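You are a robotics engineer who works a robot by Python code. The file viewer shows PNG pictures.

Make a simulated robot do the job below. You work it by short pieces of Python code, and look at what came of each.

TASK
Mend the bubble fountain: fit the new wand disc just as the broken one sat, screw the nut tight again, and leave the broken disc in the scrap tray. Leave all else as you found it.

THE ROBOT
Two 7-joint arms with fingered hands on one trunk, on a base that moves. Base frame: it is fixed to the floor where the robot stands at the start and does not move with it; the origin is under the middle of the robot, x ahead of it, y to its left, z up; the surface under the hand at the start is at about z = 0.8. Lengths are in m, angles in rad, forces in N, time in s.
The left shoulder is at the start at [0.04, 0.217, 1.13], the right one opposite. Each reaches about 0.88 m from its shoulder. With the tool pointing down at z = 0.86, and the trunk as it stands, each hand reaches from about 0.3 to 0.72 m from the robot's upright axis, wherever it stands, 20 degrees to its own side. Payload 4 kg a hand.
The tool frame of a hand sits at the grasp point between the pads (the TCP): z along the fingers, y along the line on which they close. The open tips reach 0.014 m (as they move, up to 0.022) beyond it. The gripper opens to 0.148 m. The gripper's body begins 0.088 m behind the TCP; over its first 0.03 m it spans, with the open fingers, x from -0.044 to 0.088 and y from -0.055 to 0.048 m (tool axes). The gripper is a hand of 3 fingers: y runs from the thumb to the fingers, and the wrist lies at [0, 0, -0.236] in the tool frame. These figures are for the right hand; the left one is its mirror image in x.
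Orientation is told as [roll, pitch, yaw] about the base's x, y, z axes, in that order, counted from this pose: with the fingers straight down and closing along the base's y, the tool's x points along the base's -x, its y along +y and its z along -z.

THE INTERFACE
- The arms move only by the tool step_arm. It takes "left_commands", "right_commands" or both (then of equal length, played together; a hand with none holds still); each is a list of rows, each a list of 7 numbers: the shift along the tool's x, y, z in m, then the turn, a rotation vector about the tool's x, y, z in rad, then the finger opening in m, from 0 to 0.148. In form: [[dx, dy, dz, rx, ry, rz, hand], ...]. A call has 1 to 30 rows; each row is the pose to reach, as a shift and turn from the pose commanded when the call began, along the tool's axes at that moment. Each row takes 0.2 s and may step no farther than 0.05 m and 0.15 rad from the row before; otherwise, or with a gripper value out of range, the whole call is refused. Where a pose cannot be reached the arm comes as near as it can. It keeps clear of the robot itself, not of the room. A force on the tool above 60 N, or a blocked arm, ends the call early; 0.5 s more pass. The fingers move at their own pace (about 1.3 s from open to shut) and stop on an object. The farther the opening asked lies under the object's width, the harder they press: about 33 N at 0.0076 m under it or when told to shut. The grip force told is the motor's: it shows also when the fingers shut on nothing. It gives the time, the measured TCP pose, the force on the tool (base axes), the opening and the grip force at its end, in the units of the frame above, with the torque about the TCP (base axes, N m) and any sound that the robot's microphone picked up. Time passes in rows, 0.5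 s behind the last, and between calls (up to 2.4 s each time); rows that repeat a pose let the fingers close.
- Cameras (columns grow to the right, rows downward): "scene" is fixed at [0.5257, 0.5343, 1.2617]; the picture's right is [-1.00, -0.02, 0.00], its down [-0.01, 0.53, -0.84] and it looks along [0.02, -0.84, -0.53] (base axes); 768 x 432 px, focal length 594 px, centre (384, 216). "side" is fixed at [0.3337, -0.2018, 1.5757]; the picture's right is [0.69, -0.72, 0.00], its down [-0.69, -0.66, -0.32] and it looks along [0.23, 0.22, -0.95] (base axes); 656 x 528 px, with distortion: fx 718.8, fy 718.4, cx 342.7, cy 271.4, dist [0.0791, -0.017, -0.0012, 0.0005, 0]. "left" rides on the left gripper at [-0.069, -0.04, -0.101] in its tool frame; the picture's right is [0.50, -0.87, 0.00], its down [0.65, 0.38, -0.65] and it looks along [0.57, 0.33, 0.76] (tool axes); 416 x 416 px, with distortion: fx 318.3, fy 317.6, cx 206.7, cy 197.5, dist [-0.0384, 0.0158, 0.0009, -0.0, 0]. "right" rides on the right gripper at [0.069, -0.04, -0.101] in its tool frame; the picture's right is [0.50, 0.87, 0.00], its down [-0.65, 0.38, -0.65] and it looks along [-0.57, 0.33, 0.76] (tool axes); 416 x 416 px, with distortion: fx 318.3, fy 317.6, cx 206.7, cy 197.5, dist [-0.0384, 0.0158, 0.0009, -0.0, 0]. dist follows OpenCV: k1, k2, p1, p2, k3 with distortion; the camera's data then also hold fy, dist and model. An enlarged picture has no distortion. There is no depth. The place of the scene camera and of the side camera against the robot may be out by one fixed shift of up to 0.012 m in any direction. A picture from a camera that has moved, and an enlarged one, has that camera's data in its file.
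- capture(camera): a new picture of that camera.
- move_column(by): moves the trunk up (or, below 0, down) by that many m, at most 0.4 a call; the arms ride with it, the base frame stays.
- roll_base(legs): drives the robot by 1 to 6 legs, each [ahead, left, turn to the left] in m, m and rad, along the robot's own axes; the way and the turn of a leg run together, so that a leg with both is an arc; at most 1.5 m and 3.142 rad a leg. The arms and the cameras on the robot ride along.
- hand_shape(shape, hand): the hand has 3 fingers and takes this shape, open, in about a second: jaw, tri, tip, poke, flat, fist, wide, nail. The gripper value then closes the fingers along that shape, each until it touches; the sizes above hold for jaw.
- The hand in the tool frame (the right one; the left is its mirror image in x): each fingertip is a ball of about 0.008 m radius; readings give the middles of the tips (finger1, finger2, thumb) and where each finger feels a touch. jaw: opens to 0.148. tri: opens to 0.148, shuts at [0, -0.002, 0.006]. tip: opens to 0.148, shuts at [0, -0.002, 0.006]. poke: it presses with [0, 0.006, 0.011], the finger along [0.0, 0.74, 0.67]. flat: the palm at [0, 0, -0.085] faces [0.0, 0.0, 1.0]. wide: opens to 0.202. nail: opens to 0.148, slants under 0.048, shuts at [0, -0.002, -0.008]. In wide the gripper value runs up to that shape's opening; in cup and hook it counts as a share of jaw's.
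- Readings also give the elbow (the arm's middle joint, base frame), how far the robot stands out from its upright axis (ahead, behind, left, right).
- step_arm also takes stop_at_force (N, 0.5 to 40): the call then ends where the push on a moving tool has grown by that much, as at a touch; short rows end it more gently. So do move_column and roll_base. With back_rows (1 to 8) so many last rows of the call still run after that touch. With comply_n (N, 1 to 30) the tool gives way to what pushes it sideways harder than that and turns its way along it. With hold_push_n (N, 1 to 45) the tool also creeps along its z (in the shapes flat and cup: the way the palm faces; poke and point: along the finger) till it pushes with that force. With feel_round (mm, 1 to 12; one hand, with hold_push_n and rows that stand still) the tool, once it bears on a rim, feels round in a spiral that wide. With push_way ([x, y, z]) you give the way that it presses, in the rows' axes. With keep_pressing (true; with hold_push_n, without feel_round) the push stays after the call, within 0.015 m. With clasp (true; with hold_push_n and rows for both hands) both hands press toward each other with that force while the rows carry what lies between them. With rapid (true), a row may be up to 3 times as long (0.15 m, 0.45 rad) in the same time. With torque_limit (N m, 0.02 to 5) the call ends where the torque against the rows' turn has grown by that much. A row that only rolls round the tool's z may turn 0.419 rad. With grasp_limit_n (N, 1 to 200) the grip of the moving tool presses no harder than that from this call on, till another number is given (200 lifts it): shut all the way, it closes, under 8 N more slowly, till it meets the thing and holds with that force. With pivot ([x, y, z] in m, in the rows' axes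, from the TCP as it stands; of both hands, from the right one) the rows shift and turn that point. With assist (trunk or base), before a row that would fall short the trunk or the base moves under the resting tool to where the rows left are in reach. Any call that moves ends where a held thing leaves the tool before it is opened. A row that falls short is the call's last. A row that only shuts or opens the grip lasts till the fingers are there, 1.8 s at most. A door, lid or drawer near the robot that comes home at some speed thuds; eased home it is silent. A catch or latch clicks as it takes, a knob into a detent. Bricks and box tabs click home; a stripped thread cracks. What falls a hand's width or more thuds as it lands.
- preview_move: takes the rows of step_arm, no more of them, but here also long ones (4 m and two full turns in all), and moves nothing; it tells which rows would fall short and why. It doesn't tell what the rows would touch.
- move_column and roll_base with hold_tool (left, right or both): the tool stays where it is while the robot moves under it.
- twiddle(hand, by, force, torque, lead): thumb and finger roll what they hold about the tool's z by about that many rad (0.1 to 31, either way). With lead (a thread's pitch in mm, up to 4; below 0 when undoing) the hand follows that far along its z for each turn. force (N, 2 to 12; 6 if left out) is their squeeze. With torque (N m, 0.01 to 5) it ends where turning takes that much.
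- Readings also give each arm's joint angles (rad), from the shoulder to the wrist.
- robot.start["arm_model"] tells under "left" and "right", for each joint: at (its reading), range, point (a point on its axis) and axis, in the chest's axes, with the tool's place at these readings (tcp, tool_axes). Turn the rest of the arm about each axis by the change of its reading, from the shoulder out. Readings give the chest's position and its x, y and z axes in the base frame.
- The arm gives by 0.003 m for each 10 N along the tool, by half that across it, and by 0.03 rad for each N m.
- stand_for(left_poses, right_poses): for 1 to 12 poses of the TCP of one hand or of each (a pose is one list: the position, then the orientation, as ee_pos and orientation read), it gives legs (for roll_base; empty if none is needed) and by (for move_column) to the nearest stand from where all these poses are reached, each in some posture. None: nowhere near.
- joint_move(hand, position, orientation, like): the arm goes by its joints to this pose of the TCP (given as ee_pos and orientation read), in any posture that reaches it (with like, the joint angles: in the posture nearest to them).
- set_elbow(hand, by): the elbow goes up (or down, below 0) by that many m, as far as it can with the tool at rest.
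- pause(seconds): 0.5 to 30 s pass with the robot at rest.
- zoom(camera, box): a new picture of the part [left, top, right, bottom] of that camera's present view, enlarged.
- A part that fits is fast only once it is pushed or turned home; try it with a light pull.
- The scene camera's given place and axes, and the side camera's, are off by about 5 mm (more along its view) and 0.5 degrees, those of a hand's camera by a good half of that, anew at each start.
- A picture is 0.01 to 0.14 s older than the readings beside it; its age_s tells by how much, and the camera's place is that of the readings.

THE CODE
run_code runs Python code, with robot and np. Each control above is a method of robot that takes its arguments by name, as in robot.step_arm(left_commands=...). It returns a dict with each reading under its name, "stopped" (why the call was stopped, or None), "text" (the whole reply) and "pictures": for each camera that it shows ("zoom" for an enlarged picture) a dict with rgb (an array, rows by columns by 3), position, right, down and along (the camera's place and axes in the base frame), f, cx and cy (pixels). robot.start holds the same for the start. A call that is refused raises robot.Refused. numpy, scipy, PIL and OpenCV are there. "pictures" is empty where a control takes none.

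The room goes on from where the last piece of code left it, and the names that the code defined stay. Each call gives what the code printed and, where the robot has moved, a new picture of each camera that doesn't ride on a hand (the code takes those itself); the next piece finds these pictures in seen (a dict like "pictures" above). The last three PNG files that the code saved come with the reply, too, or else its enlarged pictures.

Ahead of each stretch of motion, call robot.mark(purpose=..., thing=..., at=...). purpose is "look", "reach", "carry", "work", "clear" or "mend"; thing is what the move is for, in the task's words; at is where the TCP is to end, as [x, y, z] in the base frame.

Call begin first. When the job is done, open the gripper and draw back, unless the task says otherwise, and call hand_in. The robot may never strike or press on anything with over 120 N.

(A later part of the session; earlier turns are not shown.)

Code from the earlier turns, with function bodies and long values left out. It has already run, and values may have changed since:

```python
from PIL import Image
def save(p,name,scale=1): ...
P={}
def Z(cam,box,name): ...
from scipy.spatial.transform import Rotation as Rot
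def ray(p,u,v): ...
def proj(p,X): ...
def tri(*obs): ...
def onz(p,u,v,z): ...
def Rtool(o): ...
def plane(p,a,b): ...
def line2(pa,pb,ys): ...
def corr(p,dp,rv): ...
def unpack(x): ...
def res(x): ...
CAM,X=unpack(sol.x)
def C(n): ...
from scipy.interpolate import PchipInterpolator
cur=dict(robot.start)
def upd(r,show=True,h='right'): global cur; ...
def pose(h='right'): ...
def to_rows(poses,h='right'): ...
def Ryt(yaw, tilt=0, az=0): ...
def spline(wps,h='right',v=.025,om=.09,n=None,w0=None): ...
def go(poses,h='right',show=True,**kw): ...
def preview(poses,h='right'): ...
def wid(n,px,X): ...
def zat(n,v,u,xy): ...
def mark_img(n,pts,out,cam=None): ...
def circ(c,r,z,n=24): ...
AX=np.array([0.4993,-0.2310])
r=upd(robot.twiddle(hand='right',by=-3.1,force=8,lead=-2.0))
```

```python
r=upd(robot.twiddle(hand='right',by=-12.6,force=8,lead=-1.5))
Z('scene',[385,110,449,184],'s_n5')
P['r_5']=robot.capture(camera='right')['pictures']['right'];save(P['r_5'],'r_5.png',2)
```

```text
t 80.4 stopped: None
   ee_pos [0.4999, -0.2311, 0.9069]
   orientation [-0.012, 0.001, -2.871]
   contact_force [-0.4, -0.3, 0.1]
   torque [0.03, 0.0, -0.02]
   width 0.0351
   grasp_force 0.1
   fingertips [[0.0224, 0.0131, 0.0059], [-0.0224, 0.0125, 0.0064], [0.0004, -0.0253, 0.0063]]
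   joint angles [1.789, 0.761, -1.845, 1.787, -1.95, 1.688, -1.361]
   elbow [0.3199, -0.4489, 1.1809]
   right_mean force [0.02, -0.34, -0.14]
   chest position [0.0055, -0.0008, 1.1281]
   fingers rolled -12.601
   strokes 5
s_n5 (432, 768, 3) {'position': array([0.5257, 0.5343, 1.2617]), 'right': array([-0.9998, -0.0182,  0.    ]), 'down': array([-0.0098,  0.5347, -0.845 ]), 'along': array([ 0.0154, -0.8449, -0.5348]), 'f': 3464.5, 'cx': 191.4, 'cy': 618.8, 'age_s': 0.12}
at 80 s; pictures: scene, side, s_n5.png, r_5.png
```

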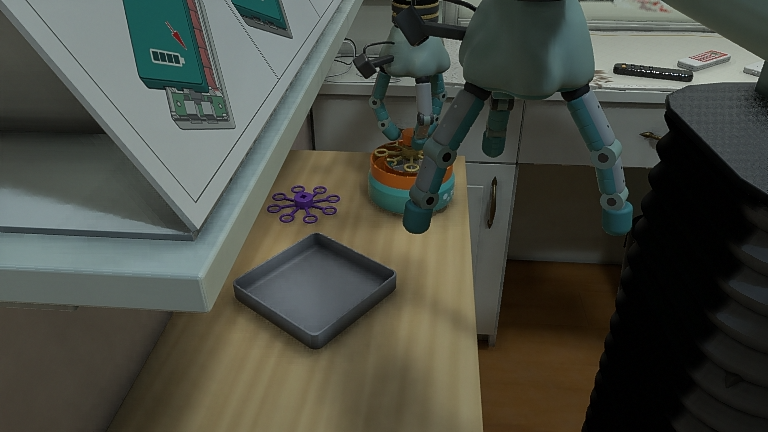

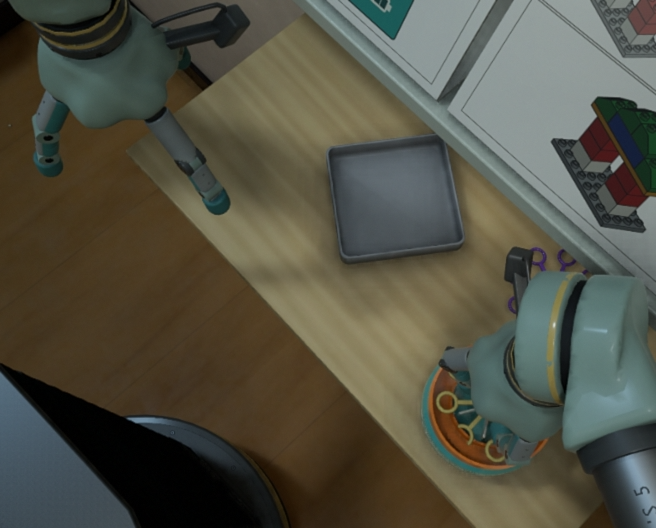

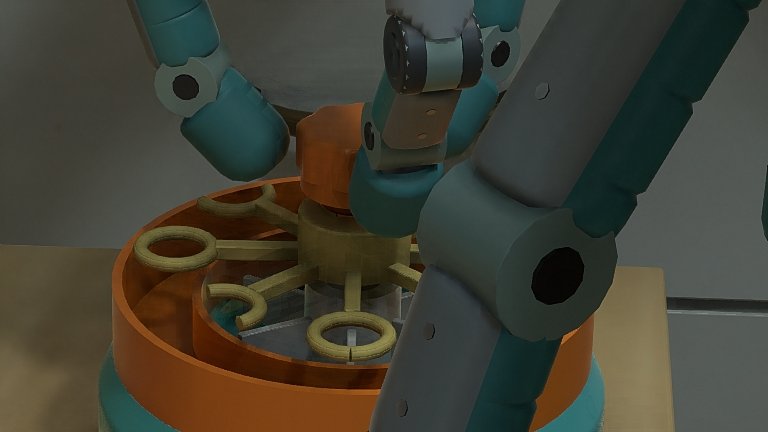

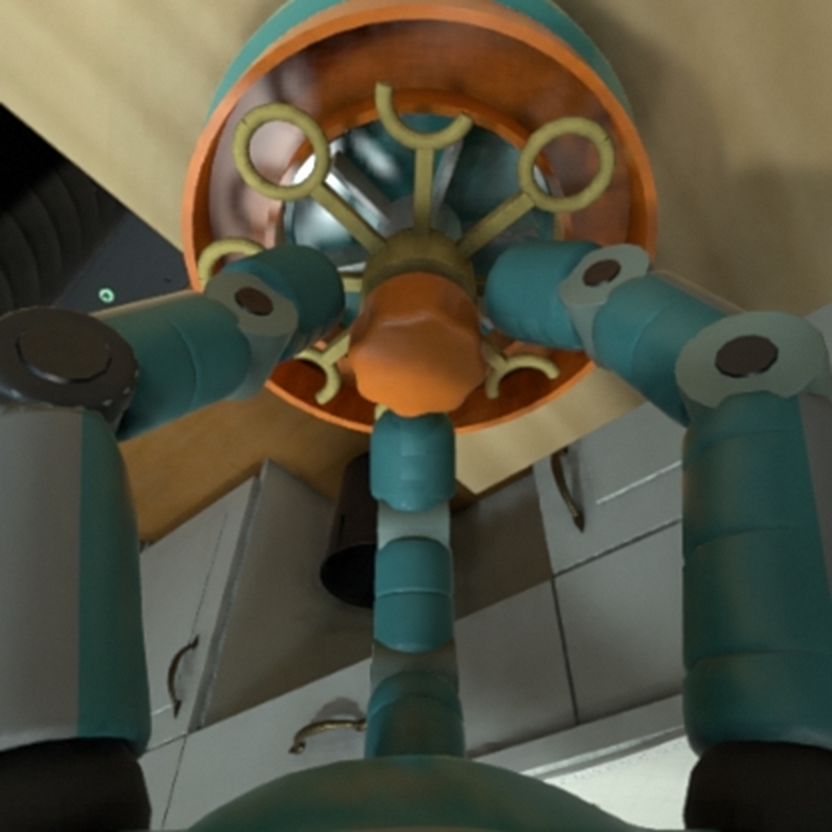

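```python
Z('scene',[385,120,449,184],'s_n5b')
Image.fromarray(np.hstack([P[n]['rgb'][30:280,240:400] for n in('s_n','s_n4','s_n5b')])).resize((1440,750),Image.LANCZOS).save('cmp.png')
print(zat('s_n',60,353,AX)-zat('s_n',70,353,AX))
```

```text
s_n5b (432, 768, 3) {'position': array([0.5257, 0.5343, 1.2617]), 'right': array([-0.9998, -0.0182,  0.    ]), 'down': array([-0.0098,  0.5347, -0.845 ]), 'along': array([ 0.0154, -0.8449, -0.5348]), 'f': 4005.8, 'cx': 161.2, 'cy': 648.0, 'age_s': 0.12}
0.0022549294743513526
at 80 s; pictures: s_n5b.png, cmp.png
```

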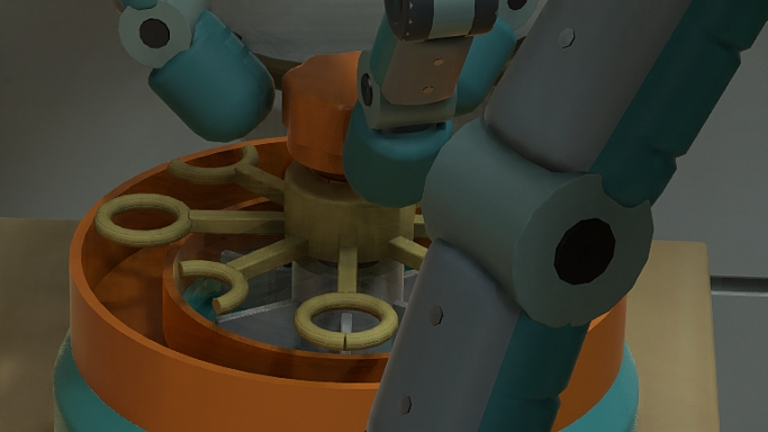

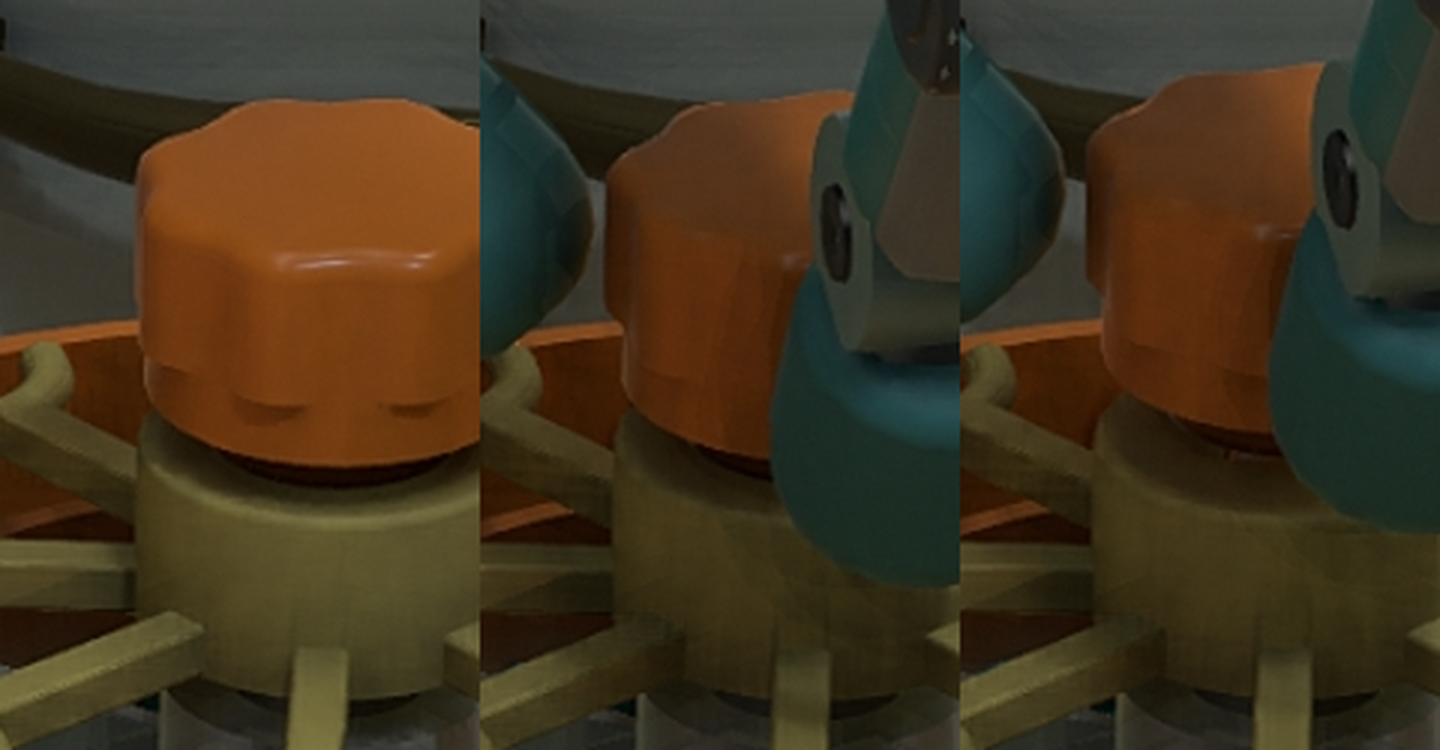

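```python
r=upd(robot.twiddle(hand='right',by=-15.7,force=8,lead=-0.6))
print(r['text'][-300:])
Z('scene',[385,110,449,184],'s_n6')
P['r_6']=robot.capture(camera='right')['pictures']['right'];save(P['r_6'],'r_6.png',2)
```

```text
t 125.4 stopped: it has come off its thread and is still held
   ee_pos [0.5009, -0.2318, 0.9112]
   orientation [-0.003, 0.008, -1.65]
   contact_force [-0.3, 0.1, 0.4]
   torque [0.01, -0.04, -0.04]
   width 0.0239
   grasp_force 8.2
   fingertips [[0.0174, 0.0097, 0.0066], [-0.0171, 0.0088, 0.0064], [-0.0006, -0.0202, 0.0065]]
   joint angles [1.871, 0.744, -1.951, 1.784, -1.869, 1.613, -2.564]
   elbow [0.3196, -0.4409, 1.2031]
   right_touch [[0.0128, 0.0074, 0.0056], [-0.0119, 0.0077, 0.0068], [-0.0004, -0.0152, 0.0061]]
   chest position [0.0055, -0.0008, 1.1281]
   fingers rolled -10.647
   strokes 4
06]
robot x, y, heading: [-0.0012, -0.0026, -0.001]
stands out: [0.557, 0.276, 0.459, 0.52]
chest position: [0.0055, -0.0008, 1.1281]
chest axes: [[1.0, 0.0, -0.0047], [0.0, 1.0, 0.0004], [0.0047, -0.0004, 1.0]]
fingers rolled: -10.647
strokes: 4
stopped: it has come off its thread and is still held
s_n6 (432, 768, 3) {'position': array([0.5257, 0.5343, 1.2617]), 'right': array([-0.9998, -0.0182,  0.    ]), 'down': array([-0.0098,  0.5347, -0.845 ]), 'along': array([ 0.0154, -0.8449, -0.5348]), 'f': 3464.5, 'cx': 191.4, 'cy': 618.8, 'age_s': 0.103}
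at 125 s; pictures: scene, side, s_n6.png, r_6.png
```

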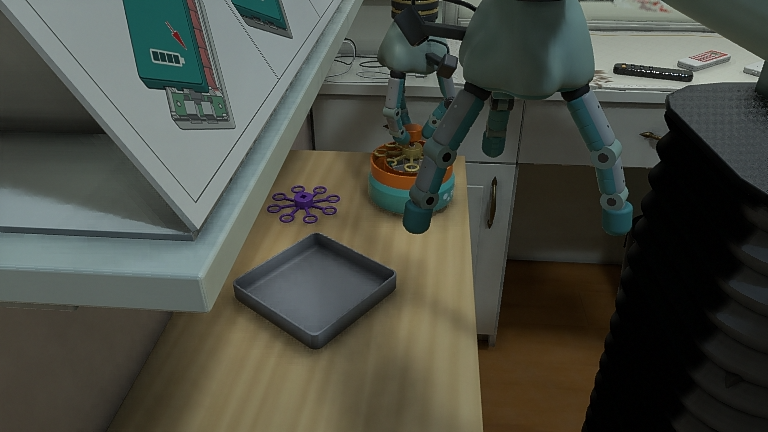

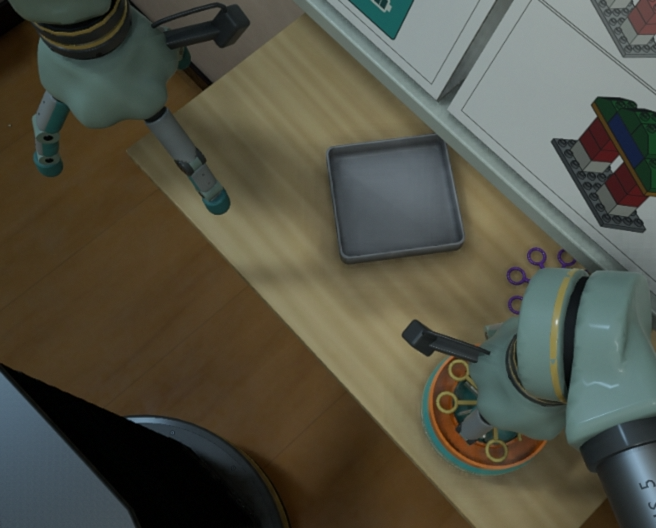

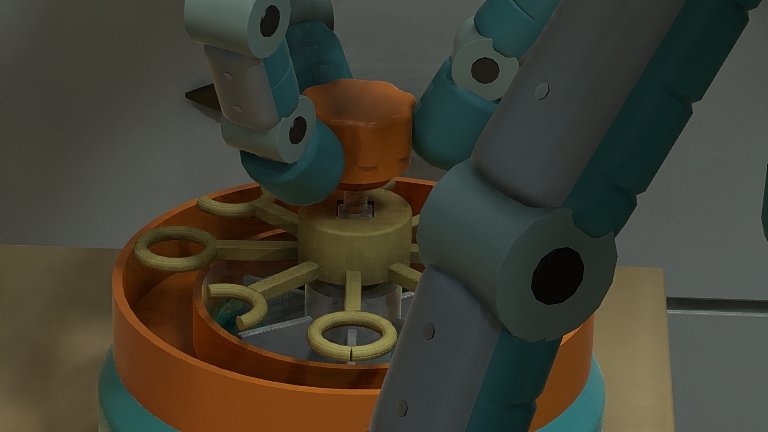

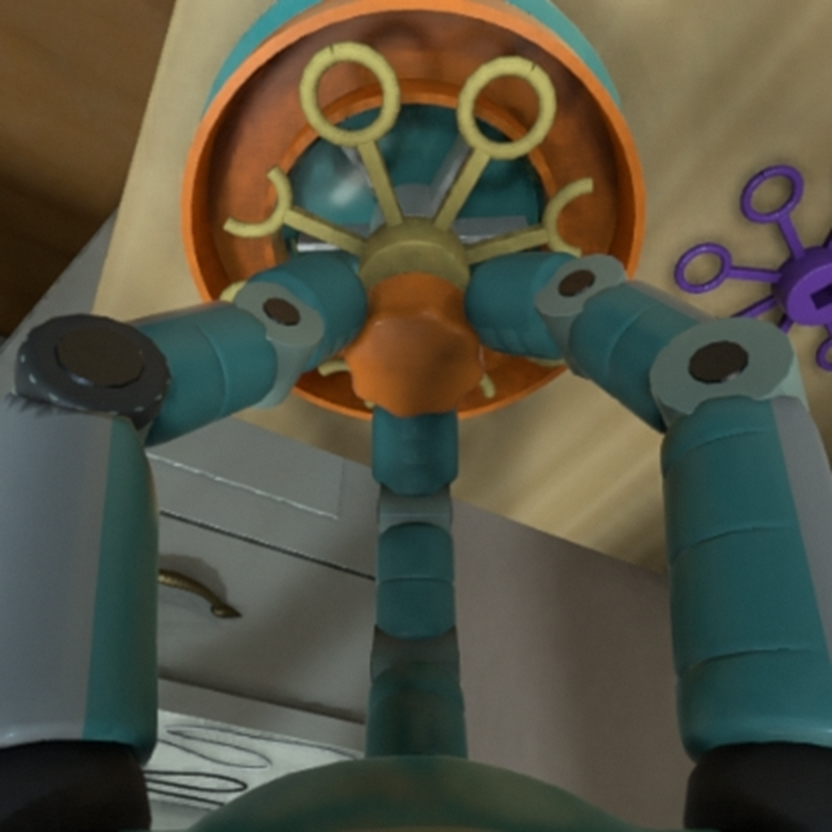

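```python
NUT=np.array([0.475,-0.095])
def yawpath(pts,yaws,ws,n,tilts=None,az=0,s=None):
    pts=np.array(pts,float);k=len(pts)
    if tilts is None:tilts=np.zeros(k)
    Q=np.c_[pts,yaws,tilts,ws]
    if s is None:s=np.r_[0,np.cumsum(np.linalg.norm(np.diff(pts,axis=0),axis=1)+1e-4)]
    f=PchipInterpolator(s,Q);u=np.arange(1,n+1)/n;u=.5*u+.5*(3*u**2-2*u**3)
    return [(q[:3],Ryt(q[3],q[4],az),min(max(q[5],0),.148)) for q in f(u*s[-1])]
p,R=pose();y0=cur['right_orientation'][2]+2*np.pi
poses=yawpath([p,p+[0,0,.012],p+[-.004,.004,.026],[.482,-.16,.942],[*NUT,.935]],[y0,y0,y0-.25,y0-1.6,np.pi/2],[0]*5,24,s=[0,3,5.5,13,22])
pl,Rl=pose('left')
lp=yawpath([pl,[.37,.22,pl[2]+.04]],[0,0],[.148,.148],24)
rows=to_rows(poses);print(np.round(rows[::3],3))
```

```text
[[ 0.    -0.    -0.002 -0.003 -0.008  0.     0.   ]
 [ 0.    -0.    -0.01  -0.003 -0.008  0.     0.   ]
 [ 0.004 -0.004 -0.026 -0.004 -0.008  0.246  0.   ]
 [ 0.026 -0.013 -0.029 -0.006 -0.006  0.777  0.   ]
 [ 0.063 -0.023 -0.03  -0.008 -0.004  1.447  0.   ]
 [ 0.09  -0.029 -0.029 -0.01  -0.002  2.019  0.   ]
 [ 0.111 -0.033 -0.027 -0.011  0.     2.509  0.   ]
 [ 0.127 -0.036 -0.024 -0.012  0.003  2.888  0.   ]]
at 125 s; pictures: none, as the robot has not moved
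```

```python
def chk(rows):
    a=np.vstack([np.zeros(7),rows]);d=np.linalg.norm(np.diff(a[:,:3],axis=0),axis=1)
    Rs=Rot.from_rotvec(a[:,3:6]);t=(Rs[:-1].inv()*Rs[1:]).magnitude();return d.max(),t.max()
poses=yawpath([p,p+[0,0,.012],p+[-.003,.003,.025],[.482,-.16,.941],[*NUT,.935]],[y0,y0,y0-.15,y0-.95,y0-1.7],[0]*5,22,s=[0,3,5.5,13,20])
lp=yawpath([pl,[.37,.22,pl[2]+.04]],[0,0],[.148,.148],22)
rows=to_rows(poses);print(chk(rows))
robot.mark(purpose='carry',thing='nut',at=[*map(float,NUT),0.82])
upd(robot.step_arm(right_commands=rows,left_commands=to_rows(lp,'left'),grasp_limit_n=10))
upd(robot.move_column(by=-0.10))
Z('scene',[370,0,560,260],'s_7')
Z('scene',[385,120,449,184],'s_n7')
Z('side',[440,360,540,440],'d_n7')
```

```text
(np.float64(0.01338527991768128), np.float64(0.13338246882525487))
t 130.8 stopped: None
   ee_pos [0.4731, -0.0942, 0.9349]
   orientation [0.005, 0.002, 2.937]
   contact_force [0.2, -0.2, 0.8]
   torque [-0.01, 0.01, -0.01]
   width 0.0244
   grasp_force 6.8
   fingertips [[0.0171, 0.0099, 0.0049], [-0.0165, 0.0087, 0.0069], [-0.0006, -0.0202, 0.0065]]
   joint angles [1.772, 0.471, -1.709, 1.82, -1.974, 1.792, -0.597]
   elbow [0.3724, -0.3557, 1.1941]
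   right_touch [[0.011, 0.0071, 0.0059], [-0.0122, 0.0071, 0.0058], [0.0005, -0.0146, 0.0052]]
   left joints allow a turn about the tool's z of [1.92, -4.363]
   right joints allow a turn about the tool's z of [4.189, -2.443]
   chest position [0.0041, -0.0003, 1.1288]
t 132.5 stopped: None
   ee_pos [0.4731, -0.0963, 0.8374]
   orientation [0.005, 0.004, 2.939]
   contact_force [0.1, 0.0, 1.0]
   torque [-0.01, 0.0, 0.01]
   width 0.024
   grasp_force 7.5
   fingertips [[0.0172, 0.0094, 0.0062], [-0.0165, 0.0101, 0.0063], [-0.0006, -0.0202, 0.0065]]
   joint angles [1.766, 0.475, -1.707, 1.822, -1.981, 1.794, -0.599]
   elbow [0.3718, -0.3574, 1.0961]
   right_touch [[0.0129, 0.0081, 0.0063], [-0.0124, 0.0082, 0.0055], [0.0003, -0.0145, 0.0053]]
   chest position [0.0056, 0.0007, 1.033]
s_7 (432, 768, 3) {'position': array([0.5257, 0.5343, 1.2617]), 'right': array([-0.9998, -0.0182,  0.    ]), 'down': array([-0.0098,  0.5347, -0.845 ]), 'along': array([ 0.0154, -0.8449, -0.5348]), 'f': 986.0, 'cx': 249.4, 'cy': 358.9, 'age_s': 0.112}
s_n7 (432, 768, 3) {'position': array([0.5257, 0.5343, 1.2617]), 'right': array([-0.9998, -0.0182,  0.    ]), 'down': array([-0.0098,  0.5347, -0.845 ]), 'along': array([ 0.0154, -0.8449, -0.5348]), 'f': 4005.8, 'cx': 161.2, 'cy': 648.0, 'age_s': 0.112}
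d_n7 (527, 656, 3) {'position': array([ 0.3337, -0.2018,  1.5757]), 'right': array([ 0.6912, -0.7226,  0.    ]), 'down': array([-0.6854, -0.6556, -0.3169]), 'along': array([ 0.229 ,  0.2191, -0.9485]), 'f': 4750.3, 'cx': -639.4, 'cy': -582.3, 'age_s': 0.132}
at 133 s; pictures: scene, side, s_7.png, s_n7.png, d_n7.png
```

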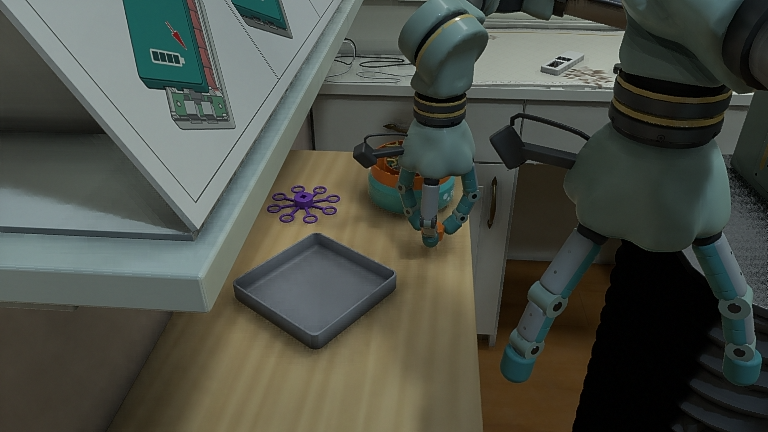

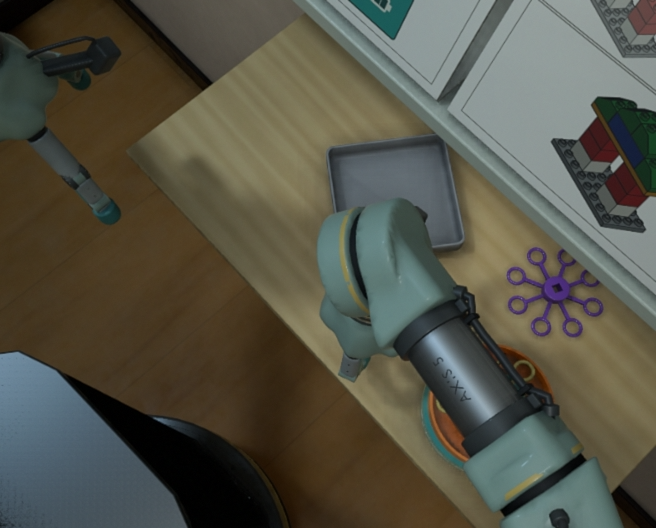

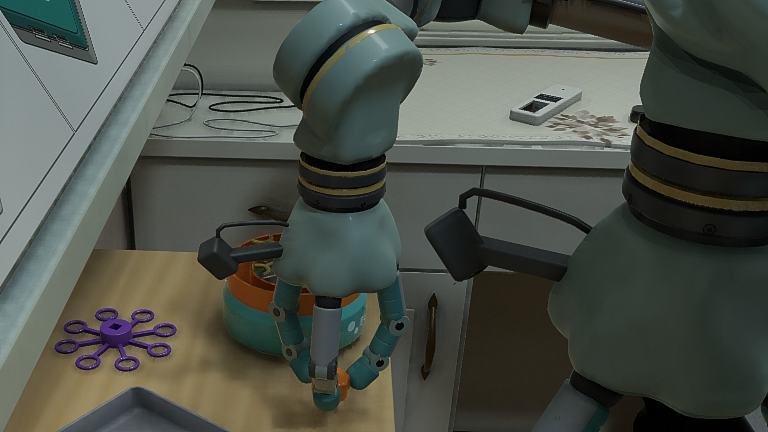

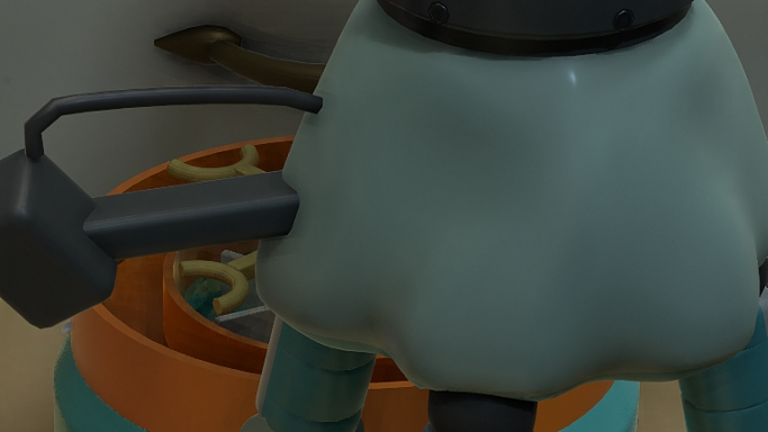

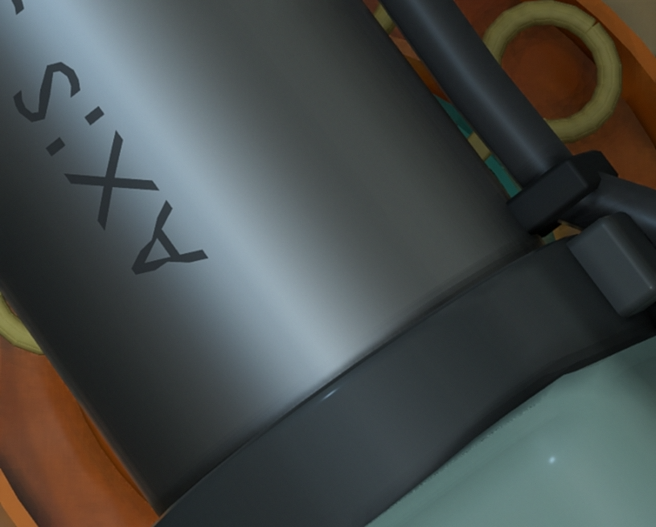

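```python
p,R=pose();R1=Ryt(cur['right_orientation'][2])
poses=[(np.array([p[0],p[1],z]),R1,0) for z in(.832,.827,.824,.822,.820,.8185,.817,.8155)]
go(poses,stop_at_force=2.5)
Z('scene',[380,0,520,100],'s_8')
Z('scene',[400,200,480,270],'s_8b')
```

```text
t 134.3 stopped: stopped in row 6 (right hand): the force on the tool changed by as much as was asked; the commanded pose now lies on the row's line, as far along as the tool got
   ee_pos [0.4739, -0.0954, 0.8216]
   orientation [-0.005, -0.001, 2.939]
   contact_force [-0.7, 0.3, 1.1]
   torque [-0.02, 0.02, 0.0]
   width 0.0238
   grasp_force 8.8
   fingertips [[0.0172, 0.0094, 0.0062], [-0.0165, 0.0101, 0.0063], [-0.0006, -0.0202, 0.0065]]
   joint angles [1.733, 0.48, -1.712, 1.827, -1.998, 1.765, -0.583]
   elbow [0.3725, -0.3613, 1.084]
   right_touch [[0.0131, 0.0077, 0.0053], [-0.0121, 0.0082, 0.0067], [0.0002, -0.0137, 0.0066]]
   right joints allow a turn about the tool's z of [4.189, -2.443]
   chest position [0.0053, 0.0009, 1.0333]
   stopped in row 6 (right hand) the force on the tool changed by as much as was asked; the commanded pose now lies on the row's line, as far along as the tool got
s_8 (432, 768, 3) {'position': array([0.5257, 0.5343, 1.2617]), 'right': array([-0.9998, -0.0182,  0.    ]), 'down': array([-0.0098,  0.5347, -0.845 ]), 'along': array([ 0.0154, -0.8449, -0.5348]), 'f': 2563.7, 'cx': 98.9, 'cy': 933.1, 'age_s': 0.111}
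s_8b (432, 768, 3) {'position': array([0.5257, 0.5343, 1.2617]), 'right': array([-0.9998, -0.0182,  0.    ]), 'down': array([-0.0098,  0.5347, -0.845 ]), 'along': array([ 0.0154, -0.8449, -0.5348]), 'f': 3662.5, 'cx': 38.4, 'cy': 98.7, 'age_s': 0.111}
at 134 s; pictures: scene, side, s_8.png, s_8b.png
```

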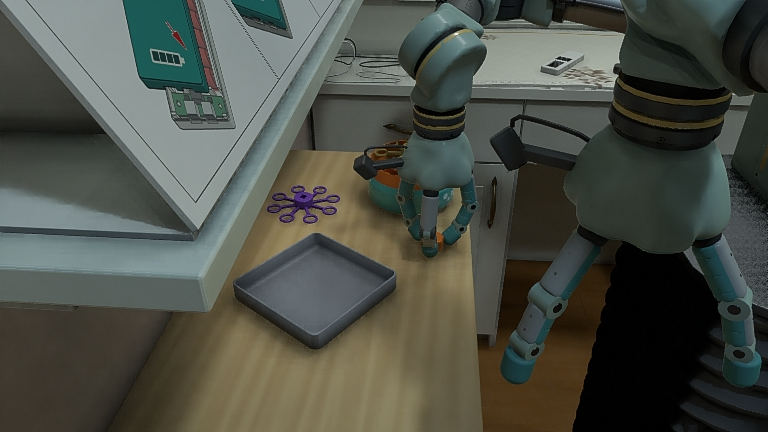

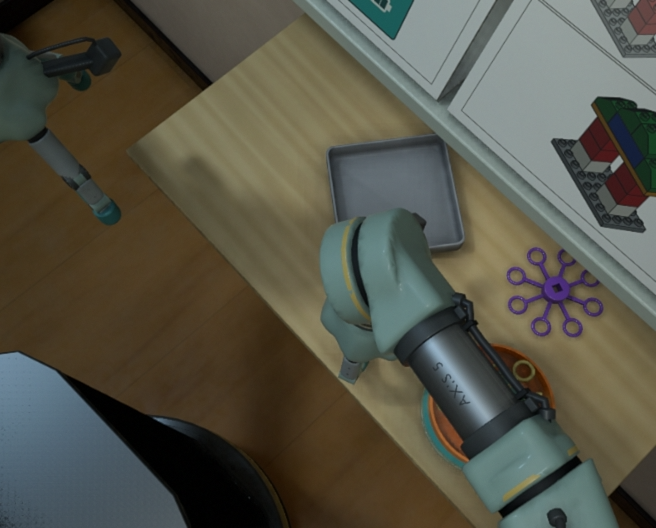

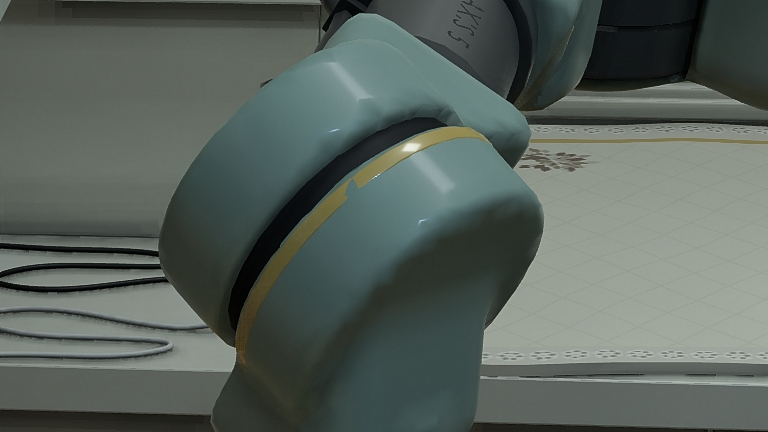

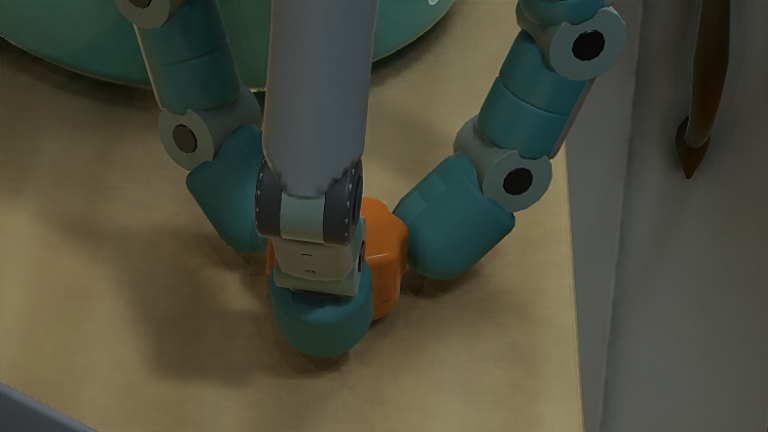

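```python
AM=robot.start['arm_model']['right']
def fk(q,chest=None,h='right'):
    M=robot.start['arm_model'][h]
    if chest is None:chest=np.array(cur['chest position'])
    A=np.array(cur['chest axes']).T
    R=np.eye(3);t=np.zeros(3);pts=[];axs=[]
    for i in range(7):
        a=np.array(M['axis'][i]);a/=np.linalg.norm(a);pt=np.array(M['point'][i])
        pts.append(R@pt+t);axs.append(R@a)
        Ri=Rot.from_rotvec(a*(q[i]-M['at'][i])).as_matrix()
        t=R@(pt-Ri@pt)+t;R=R@Ri
    tcp=R@np.array(M['tcp'])+t
    return np.array([chest+A@x for x in pts]),np.array([A@x for x in axs]),chest+A@tcp,A@R@np.array(M['tool_axes']).T
pts,axs,tcp,Rt=fk(cur['right_joint angles']);print(pts,axs,tcp,cur['right_ee_pos'])
p,R=pose();wr=p-.236*R[:,2];print(wr)
for (u,v) in[(360,42),(370,13),(160,245),(200,155),(280,80),(543,220)]:
    o,d=ray(C('s_8'),u,v)
    print((u,v),[o+d*(y-o[1])/d[1]-wr for y in(-.095,-.12,-.15,-.17)])
D8=seen['side'];P['d_8']=D8
for (u,v) in[(395,350),(457,293),(400,210),(415,215),(322,240),(325,275)]:
    print((u,v),[onz(C('d_8'),u,v,z)-wr for z in(1.04,1.06,1.08)])
```

```text
[[ 0.0402 -0.1449  1.0344]
 [ 0.0402 -0.215   1.0344]
 [ 0.1361 -0.2656  1.0501]
 [ 0.3742 -0.3572  1.085 ]
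 [ 0.4243 -0.2781  1.0798]
 [ 0.4689 -0.0955  1.0608]
 [ 0.4692 -0.0953  1.0058]] [[ 0.     -1.      0.0012]
 [ 0.1618 -0.0012 -0.9868]
 [ 0.8753 -0.4616  0.1441]
 [-0.0961  0.126   0.9874]
 [ 0.2365  0.9664 -0.1003]
 [-0.6092  0.6146 -0.5011]
 [ 0.0055  0.004  -1.    ]] [ 0.4702 -0.0945  0.8252] [0.4739, -0.0954, 0.8216]
[ 0.4739 -0.0966  1.0576]
(360, 42) [array([-0.001 ,  0.0016,  0.0447]), array([-0.0029, -0.0234,  0.0389]), array([-0.0052, -0.0534,  0.0318]), array([-0.0068, -0.0734,  0.0271])]
(370, 13) [array([-0.0031,  0.0016,  0.0514]), array([-0.005 , -0.0234,  0.0458]), array([-0.0074, -0.0534,  0.0391]), array([-0.009 , -0.0734,  0.0346])]
(160, 245) [array([ 0.0462,  0.0016, -0.0047]), array([ 0.0462, -0.0234, -0.0125]), array([ 0.0461, -0.0534, -0.0219]), array([ 0.0461, -0.0734, -0.0281])]
(200, 155) [array([0.0367, 0.0016, 0.0177]), array([ 0.0363, -0.0234,  0.0108]), array([ 0.0358, -0.0534,  0.0025]), array([ 0.0354, -0.0734, -0.0031])]
(280, 80) [array([0.0177, 0.0016, 0.0358]), array([ 0.0166, -0.0234,  0.0296]), array([ 0.0152, -0.0534,  0.0221]), array([ 0.0143, -0.0734,  0.0171])]
(543, 220) [array([-0.0486,  0.0016,  0.0021]), array([-0.0523, -0.0234, -0.0054]), array([-0.0569, -0.0534, -0.0145]), array([-0.0599, -0.0734, -0.0205])]
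(395, 350) [array([-0.0363, -0.0473, -0.0176]), array([-0.0404, -0.0492,  0.0024]), array([-0.0445, -0.0511,  0.0224])]
(457, 293) [array([ 0.0284, -0.0516, -0.0176]), array([ 0.0218, -0.0533,  0.0024]), array([ 0.0152, -0.0551,  0.0224])]
(400, 210) [array([ 0.0491,  0.0253, -0.0176]), array([0.0417, 0.0206, 0.0024]), array([0.0343, 0.0159, 0.0224])]
(415, 215) [array([ 0.054 ,  0.0139, -0.0176]), array([0.0465, 0.0097, 0.0024]), array([0.0389, 0.0054, 0.0224])]
(322, 240) [array([-0.0113,  0.0521, -0.0176]), array([-0.0163,  0.0464,  0.0024]), array([-0.0214,  0.0406,  0.0224])]
(325, 275) [array([-0.0301,  0.0305, -0.0176]), array([-0.0345,  0.0256,  0.0024]), array([-0.0388,  0.0207,  0.0224])]
at 134 s; pictures: none, as the robot has not moved
```

```python
p,R=pose();NUT=p[:2].copy();y0=cur['right_orientation'][2]
robot.mark(purpose='clear',thing='nut',at=[float(p[0]),float(p[1]),0.86])
go([(p,R,.044)],show=False)
robot.mark(purpose='reach',thing='broken disc',at=[0.4985,-0.2305,0.887])
p,R=pose()
poses=yawpath([p,p+[0,0,.025],[.476,-.112,.90],[.486,-.17,.932],[.4985,-.2305,.920]],[y0,y0,y0-.35,y0-.85,np.pi/2],[.044,.044,.046,.046,.046],19,s=[0,3,7.5,12,17.5])
print(chk(to_rows(poses)))
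go(poses)
P['r_9']=robot.capture(camera='right')['pictures']['right'];save(P['r_9'],'r_9.png',2)
Z('right',[160,80,260,180],'r_9z')
Z('scene',[385,120,449,184],'s_n9')
```

```text
(np.float64(0.01967466224960616), np.float64(0.13490972352183758))
t 139.8 stopped: None
   ee_pos [0.4969, -0.2308, 0.9201]
   orientation [0.001, -0.002, 1.565]
   contact_force [0.5, -0.1, 0.0]
   torque [0.02, 0.01, -0.01]
   width 0.0432
   grasp_force 0.1
   fingertips [[0.0261, 0.0147, 0.0057], [-0.0256, 0.0149, 0.0061], [0.0004, -0.0309, 0.006]]
   joint angles [1.897, 0.749, -1.656, 1.721, -2.004, 2.049, 0.293]
   elbow [0.3165, -0.4431, 1.1221]
   right joints allow a turn about the tool's z of [3.142, -3.316]
   chest position [0.0055, -0.0005, 1.0334]
r_9z (416, 416, 3) {'position': array([ 0.5354, -0.2985,  1.0212]), 'right': array([-0.8684, -0.4957,  0.0009]), 'down': array([-0.3738,  0.6558,  0.6559]), 'along': array([-0.3257,  0.5693, -0.7549]), 'f': 1310.2, 'cx': 194.3, 'cy': 488.1, 'age_s': 0.11}
s_n9 (432, 768, 3) {'position': array([0.5257, 0.5343, 1.2617]), 'right': array([-0.9998, -0.0182,  0.    ]), 'down': array([-0.0098,  0.5347, -0.845 ]), 'along': array([ 0.0154, -0.8449, -0.5348]), 'f': 4005.8, 'cx': 161.2, 'cy': 648.0, 'age_s': 0.108}
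at 140 s; pictures: scene, side, r_9.png, r_9z.png, s_n9.png
```

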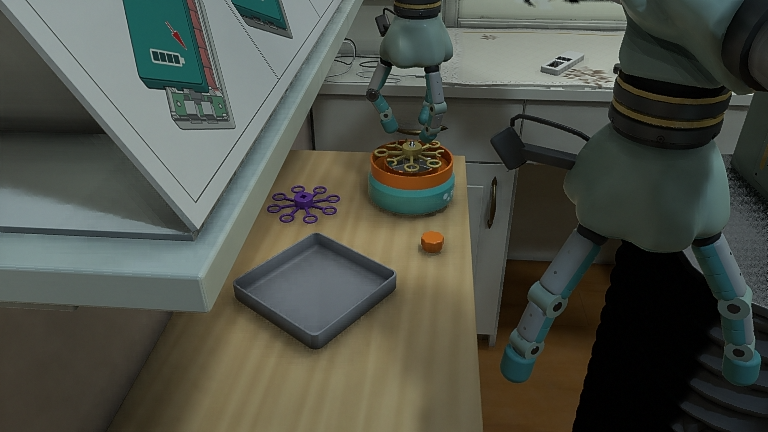

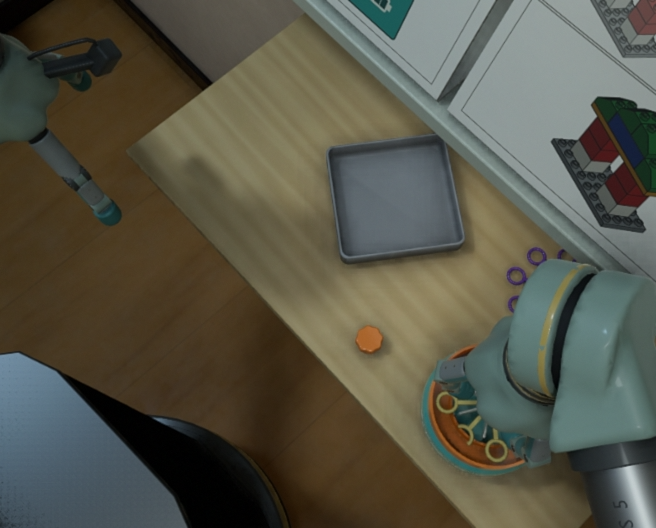

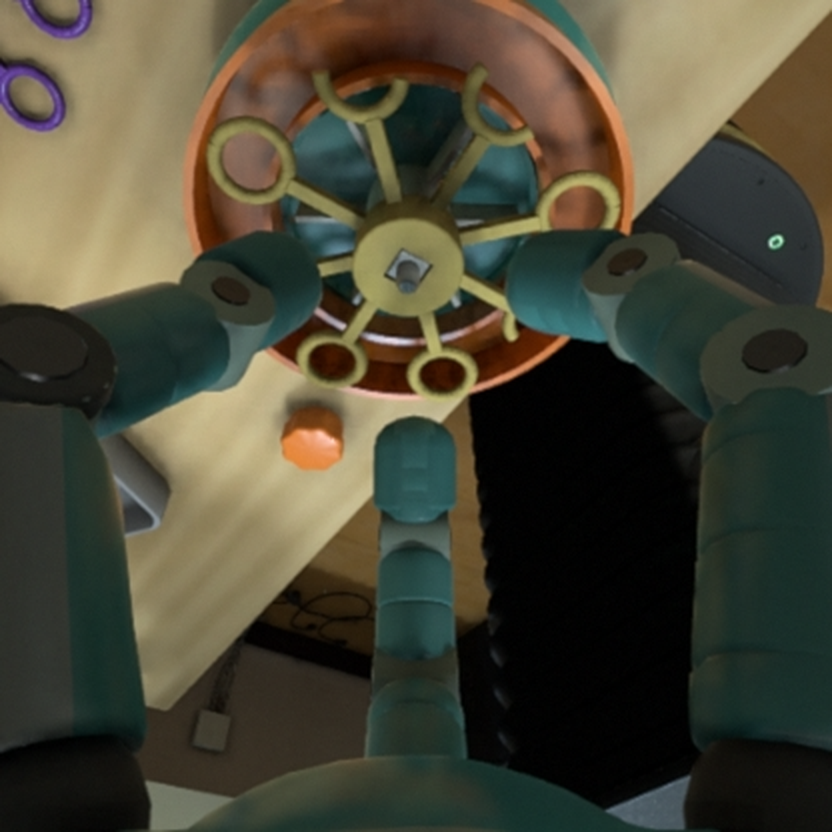

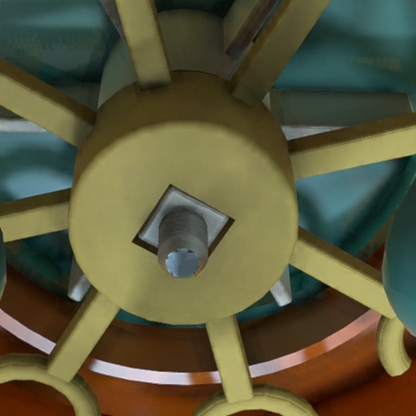

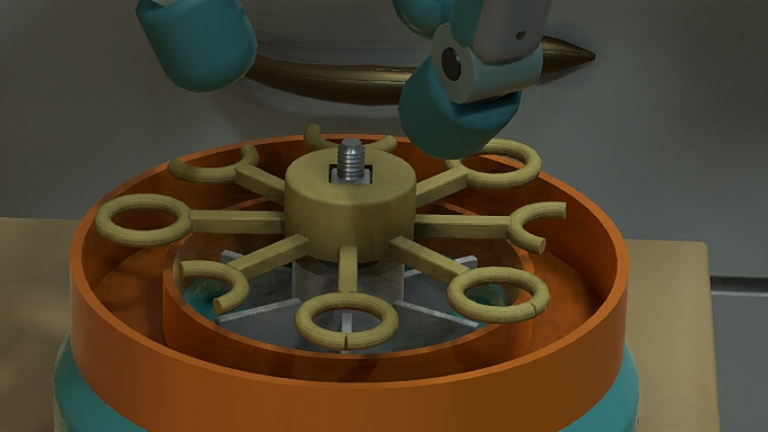

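```python
# hand camera correction in the tool frame
def Rcam(p): return np.c_[p['right'],p['down'],p['along']]
Rc0=Rcam(P['r0'])
HC=[Rc0.T@CAM['r'][0],Rc0.T@CAM['r'][1]]   # in camera axes
def C(n):
    p=P[n]
    if n[0]=='r':
        Rc=Rcam(p);return corr(p,Rc@HC[0],Rc@HC[1])
    return corr(p,*CAM[n[0]])
print('hub top',onz(C('r_9z'),183.5,222,.882),'raw',onz(P['r_9z'],183.5,222,.882))
hc=np.array([onz(C('r_9z'),u,v,.882) for u,v in[(171,184),(236,220),(198,276),(132,241)]]);print(hc,hc.mean(0),np.degrees(np.arctan2(*(np.roll(hc,1,0)-hc)[:,:2].T[::-1])),np.linalg.norm(np.roll(hc,1,0)-hc,axis=1))
print('stud top',tri((C('r_9z'),182,263),(C('s_n9'),350.5,142)))
print('hub top tri',tri((C('r_9z'),183.5,222),(C('s_n9'),351,174)))
print('nut in grip r_2',onz(C('r_2'),207.7,185.5,.9017),'tcp',[0.4981,-0.2317])
print('nut r_1',onz(C('r_1z'),201.5,246,.9012))
print('nut r_4',onz(C('r_4'),207.3,183.5,.9023),'r_5',onz(C('r_5'),208.3,181.5,.9045))
for n,(u,v) in dict(a=(144,218),b=(346,321),c=(499,294),d=(494,164)).items():
    x=onz(C('s_n9'),u,v,.871);print(n,x,np.degrees(np.arctan2(x[1]+.2298,x[0]-.4985)))
P['d_9']=seen['side'];P['s_9']=seen['scene']
print('nut on table',tri((C('d_9'),369.5,338),(C('s_9'),432.5,237),(C('r_9'),156,222)))
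```

```text
hub top [ 0.4973 -0.2307  0.882 ] raw [ 0.4974 -0.2295  0.882 ]
[[ 0.501  -0.2343  0.882 ]
 [ 0.4919 -0.234   0.882 ]
 [ 0.492  -0.225   0.882 ]
 [ 0.5014 -0.2253  0.882 ]] [ 0.4966 -0.2297  0.882 ] [ 87.3716  -1.9782 -90.5421 178.0007] [0.009  0.0091 0.009  0.0094]
stud top (array([ 0.4979, -0.23  ,  0.8901]), [0.0009, 0.0009])
hub top tri (array([ 0.4979, -0.2308,  0.8822]), [0.0006, 0.0006])
nut in grip r_2 [ 0.4982 -0.2299  0.9017] tcp [0.4981, -0.2317]
nut r_1 [ 0.4998 -0.2308  0.9012]
nut r_4 [ 0.5004 -0.2316  0.9023] r_5 [ 0.4994 -0.2298  0.9045]
a [ 0.5423 -0.2314  0.871 ] -2.043274664802497
b [ 0.5001 -0.1852  0.871 ] 87.9666099898547
c [ 0.4684 -0.1977  0.871 ] 133.1091152475485
d [ 0.4665 -0.2593  0.871 ] -137.29002358022933
nut on table (array([ 0.4732, -0.0954,  0.8171]), [0.0015, 0.0004, 0.0014])
at 140 s; pictures: none, as the robot has not moved
```

```python
AX=np.array([0.4983,-0.2303])
p,R=pose();R1=Ryt(np.pi/2)
go([(np.r_[AX,z],R1,.040) for z in(.914,.906,.898,.893,.890,.888,.8865,.8855)],stop_at_force=2.5)
Z('scene',[380,115,450,184],'s_n10')
```

```text
t 142.3 stopped: stopped in row 8 (right hand): the force on the tool changed by as much as was asked; the commanded pose now lies on the row's line, as far along as the tool got
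   ee_pos [0.4993, -0.2295, 0.888]
   orientation [0.002, 0.006, 1.573]
   contact_force [-0.9, 0.2, 1.0]
   torque [-0.01, -0.01, -0.01]
   width 0.0403
   grasp_force 0.1
   fingertips [[0.024, 0.0143, 0.006], [-0.0238, 0.0134, 0.0054], [0.0002, -0.0278, 0.0056]]
   joint angles [1.834, 0.75, -1.663, 1.744, -2.03, 1.997, 0.33]
   elbow [0.318, -0.4426, 1.1052]
   right_touch [[0.0216, 0.018, 0.0146], None, [0.0007, -0.0305, 0.0148]]
   right joints allow a turn about the tool's z of [3.142, -3.316]
   chest position [0.0054, -0.0003, 1.0334]
   stopped in row 8 (right hand) the force on the tool changed by as much as was asked; the commanded pose now lies on the row's line, as far along as the tool got
s_n10 (432, 768, 3) {'position': array([0.5257, 0.5343, 1.2617]), 'right': array([-0.9998, -0.0182,  0.    ]), 'down': array([-0.0098,  0.5347, -0.845 ]), 'along': array([ 0.0154, -0.8449, -0.5348]), 'f': 3715.5, 'cx': 189.9, 'cy': 632.3, 'age_s': 0.129}
at 142 s; pictures: scene, side, s_n10.png
```

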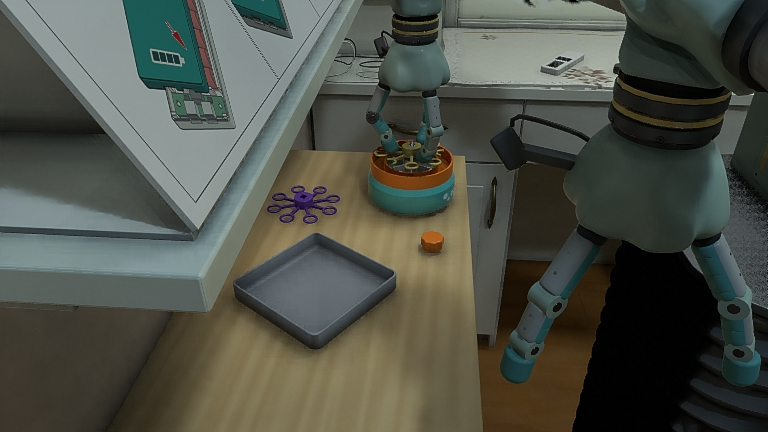

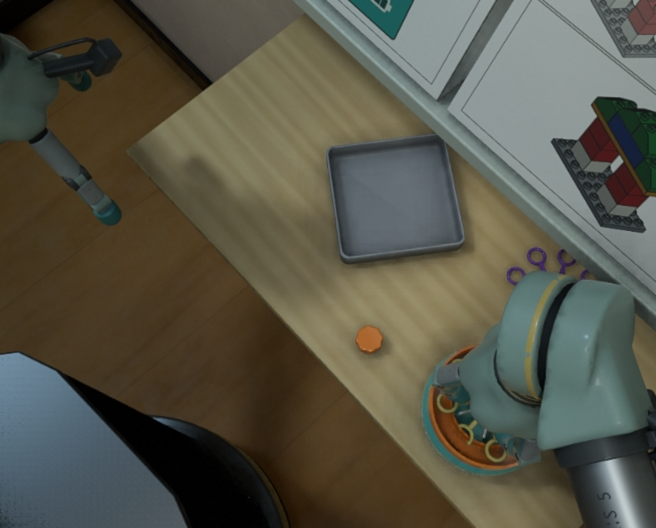

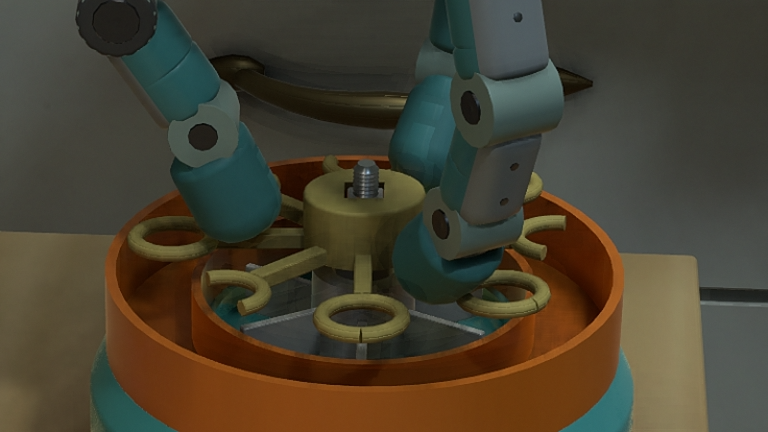

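```python
upd(robot.step_arm(right_commands=[[0,0,0,0,0,0,0]]*2,grasp_limit_n=10))
Z('scene',[380,115,450,184],'s_n11')
P['r_11']=robot.capture(camera='right')['pictures']['right'];save(P['r_11'],'r_11.png',2)
Z('right',[160,110,260,210],'r_11z')
```

```text
t 143.4 stopped: None
   ee_pos [0.4993, -0.2291, 0.8885]
   orientation [0.002, 0.006, 1.573]
   contact_force [-0.4, -0.2, 1.0]
   torque [-0.01, -0.03, -0.02]
   width 0.0241
   grasp_force 6.8
   fingertips [[0.0193, 0.0107, 0.0063], [-0.0159, 0.0082, 0.0069], [0.0, -0.0212, 0.0061]]
   joint angles [1.836, 0.75, -1.663, 1.744, -2.03, 1.997, 0.33]
   elbow [0.3183, -0.444, 1.1051]
   right_mean force [0.22, 0.35, 1.63]
   right_touch [[0.014, 0.009, 0.0094], [-0.0117, 0.0072, 0.009], [0.0018, -0.0161, 0.0087]]
   right joints allow a turn about the tool's z of [3.142, -3.316]
   chest position [0.0054, -0.0001, 1.0334]
s_n11 (432, 768, 3) {'position': array([0.5257, 0.5343, 1.2617]), 'right': array([-0.9998, -0.0182,  0.    ]), 'down': array([-0.0098,  0.5347, -0.845 ]), 'along': array([ 0.0154, -0.8449, -0.5348]), 'f': 3715.5, 'cx': 189.9, 'cy': 632.3, 'age_s': 0.129}
r_11z (416, 416, 3) {'position': array([ 0.5386, -0.2969,  0.9914]), 'right': array([-0.8649, -0.5019,  0.0071]), 'down': array([-0.3772,  0.6593,  0.6503]), 'along': array([-0.3311,  0.5598, -0.7596]), 'f': 1315.8, 'cx': 194.3, 'cy': 364.2, 'age_s': 0.131}
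at 143 s; pictures: scene, side, s_n11.png, r_11.png, r_11z.png
```

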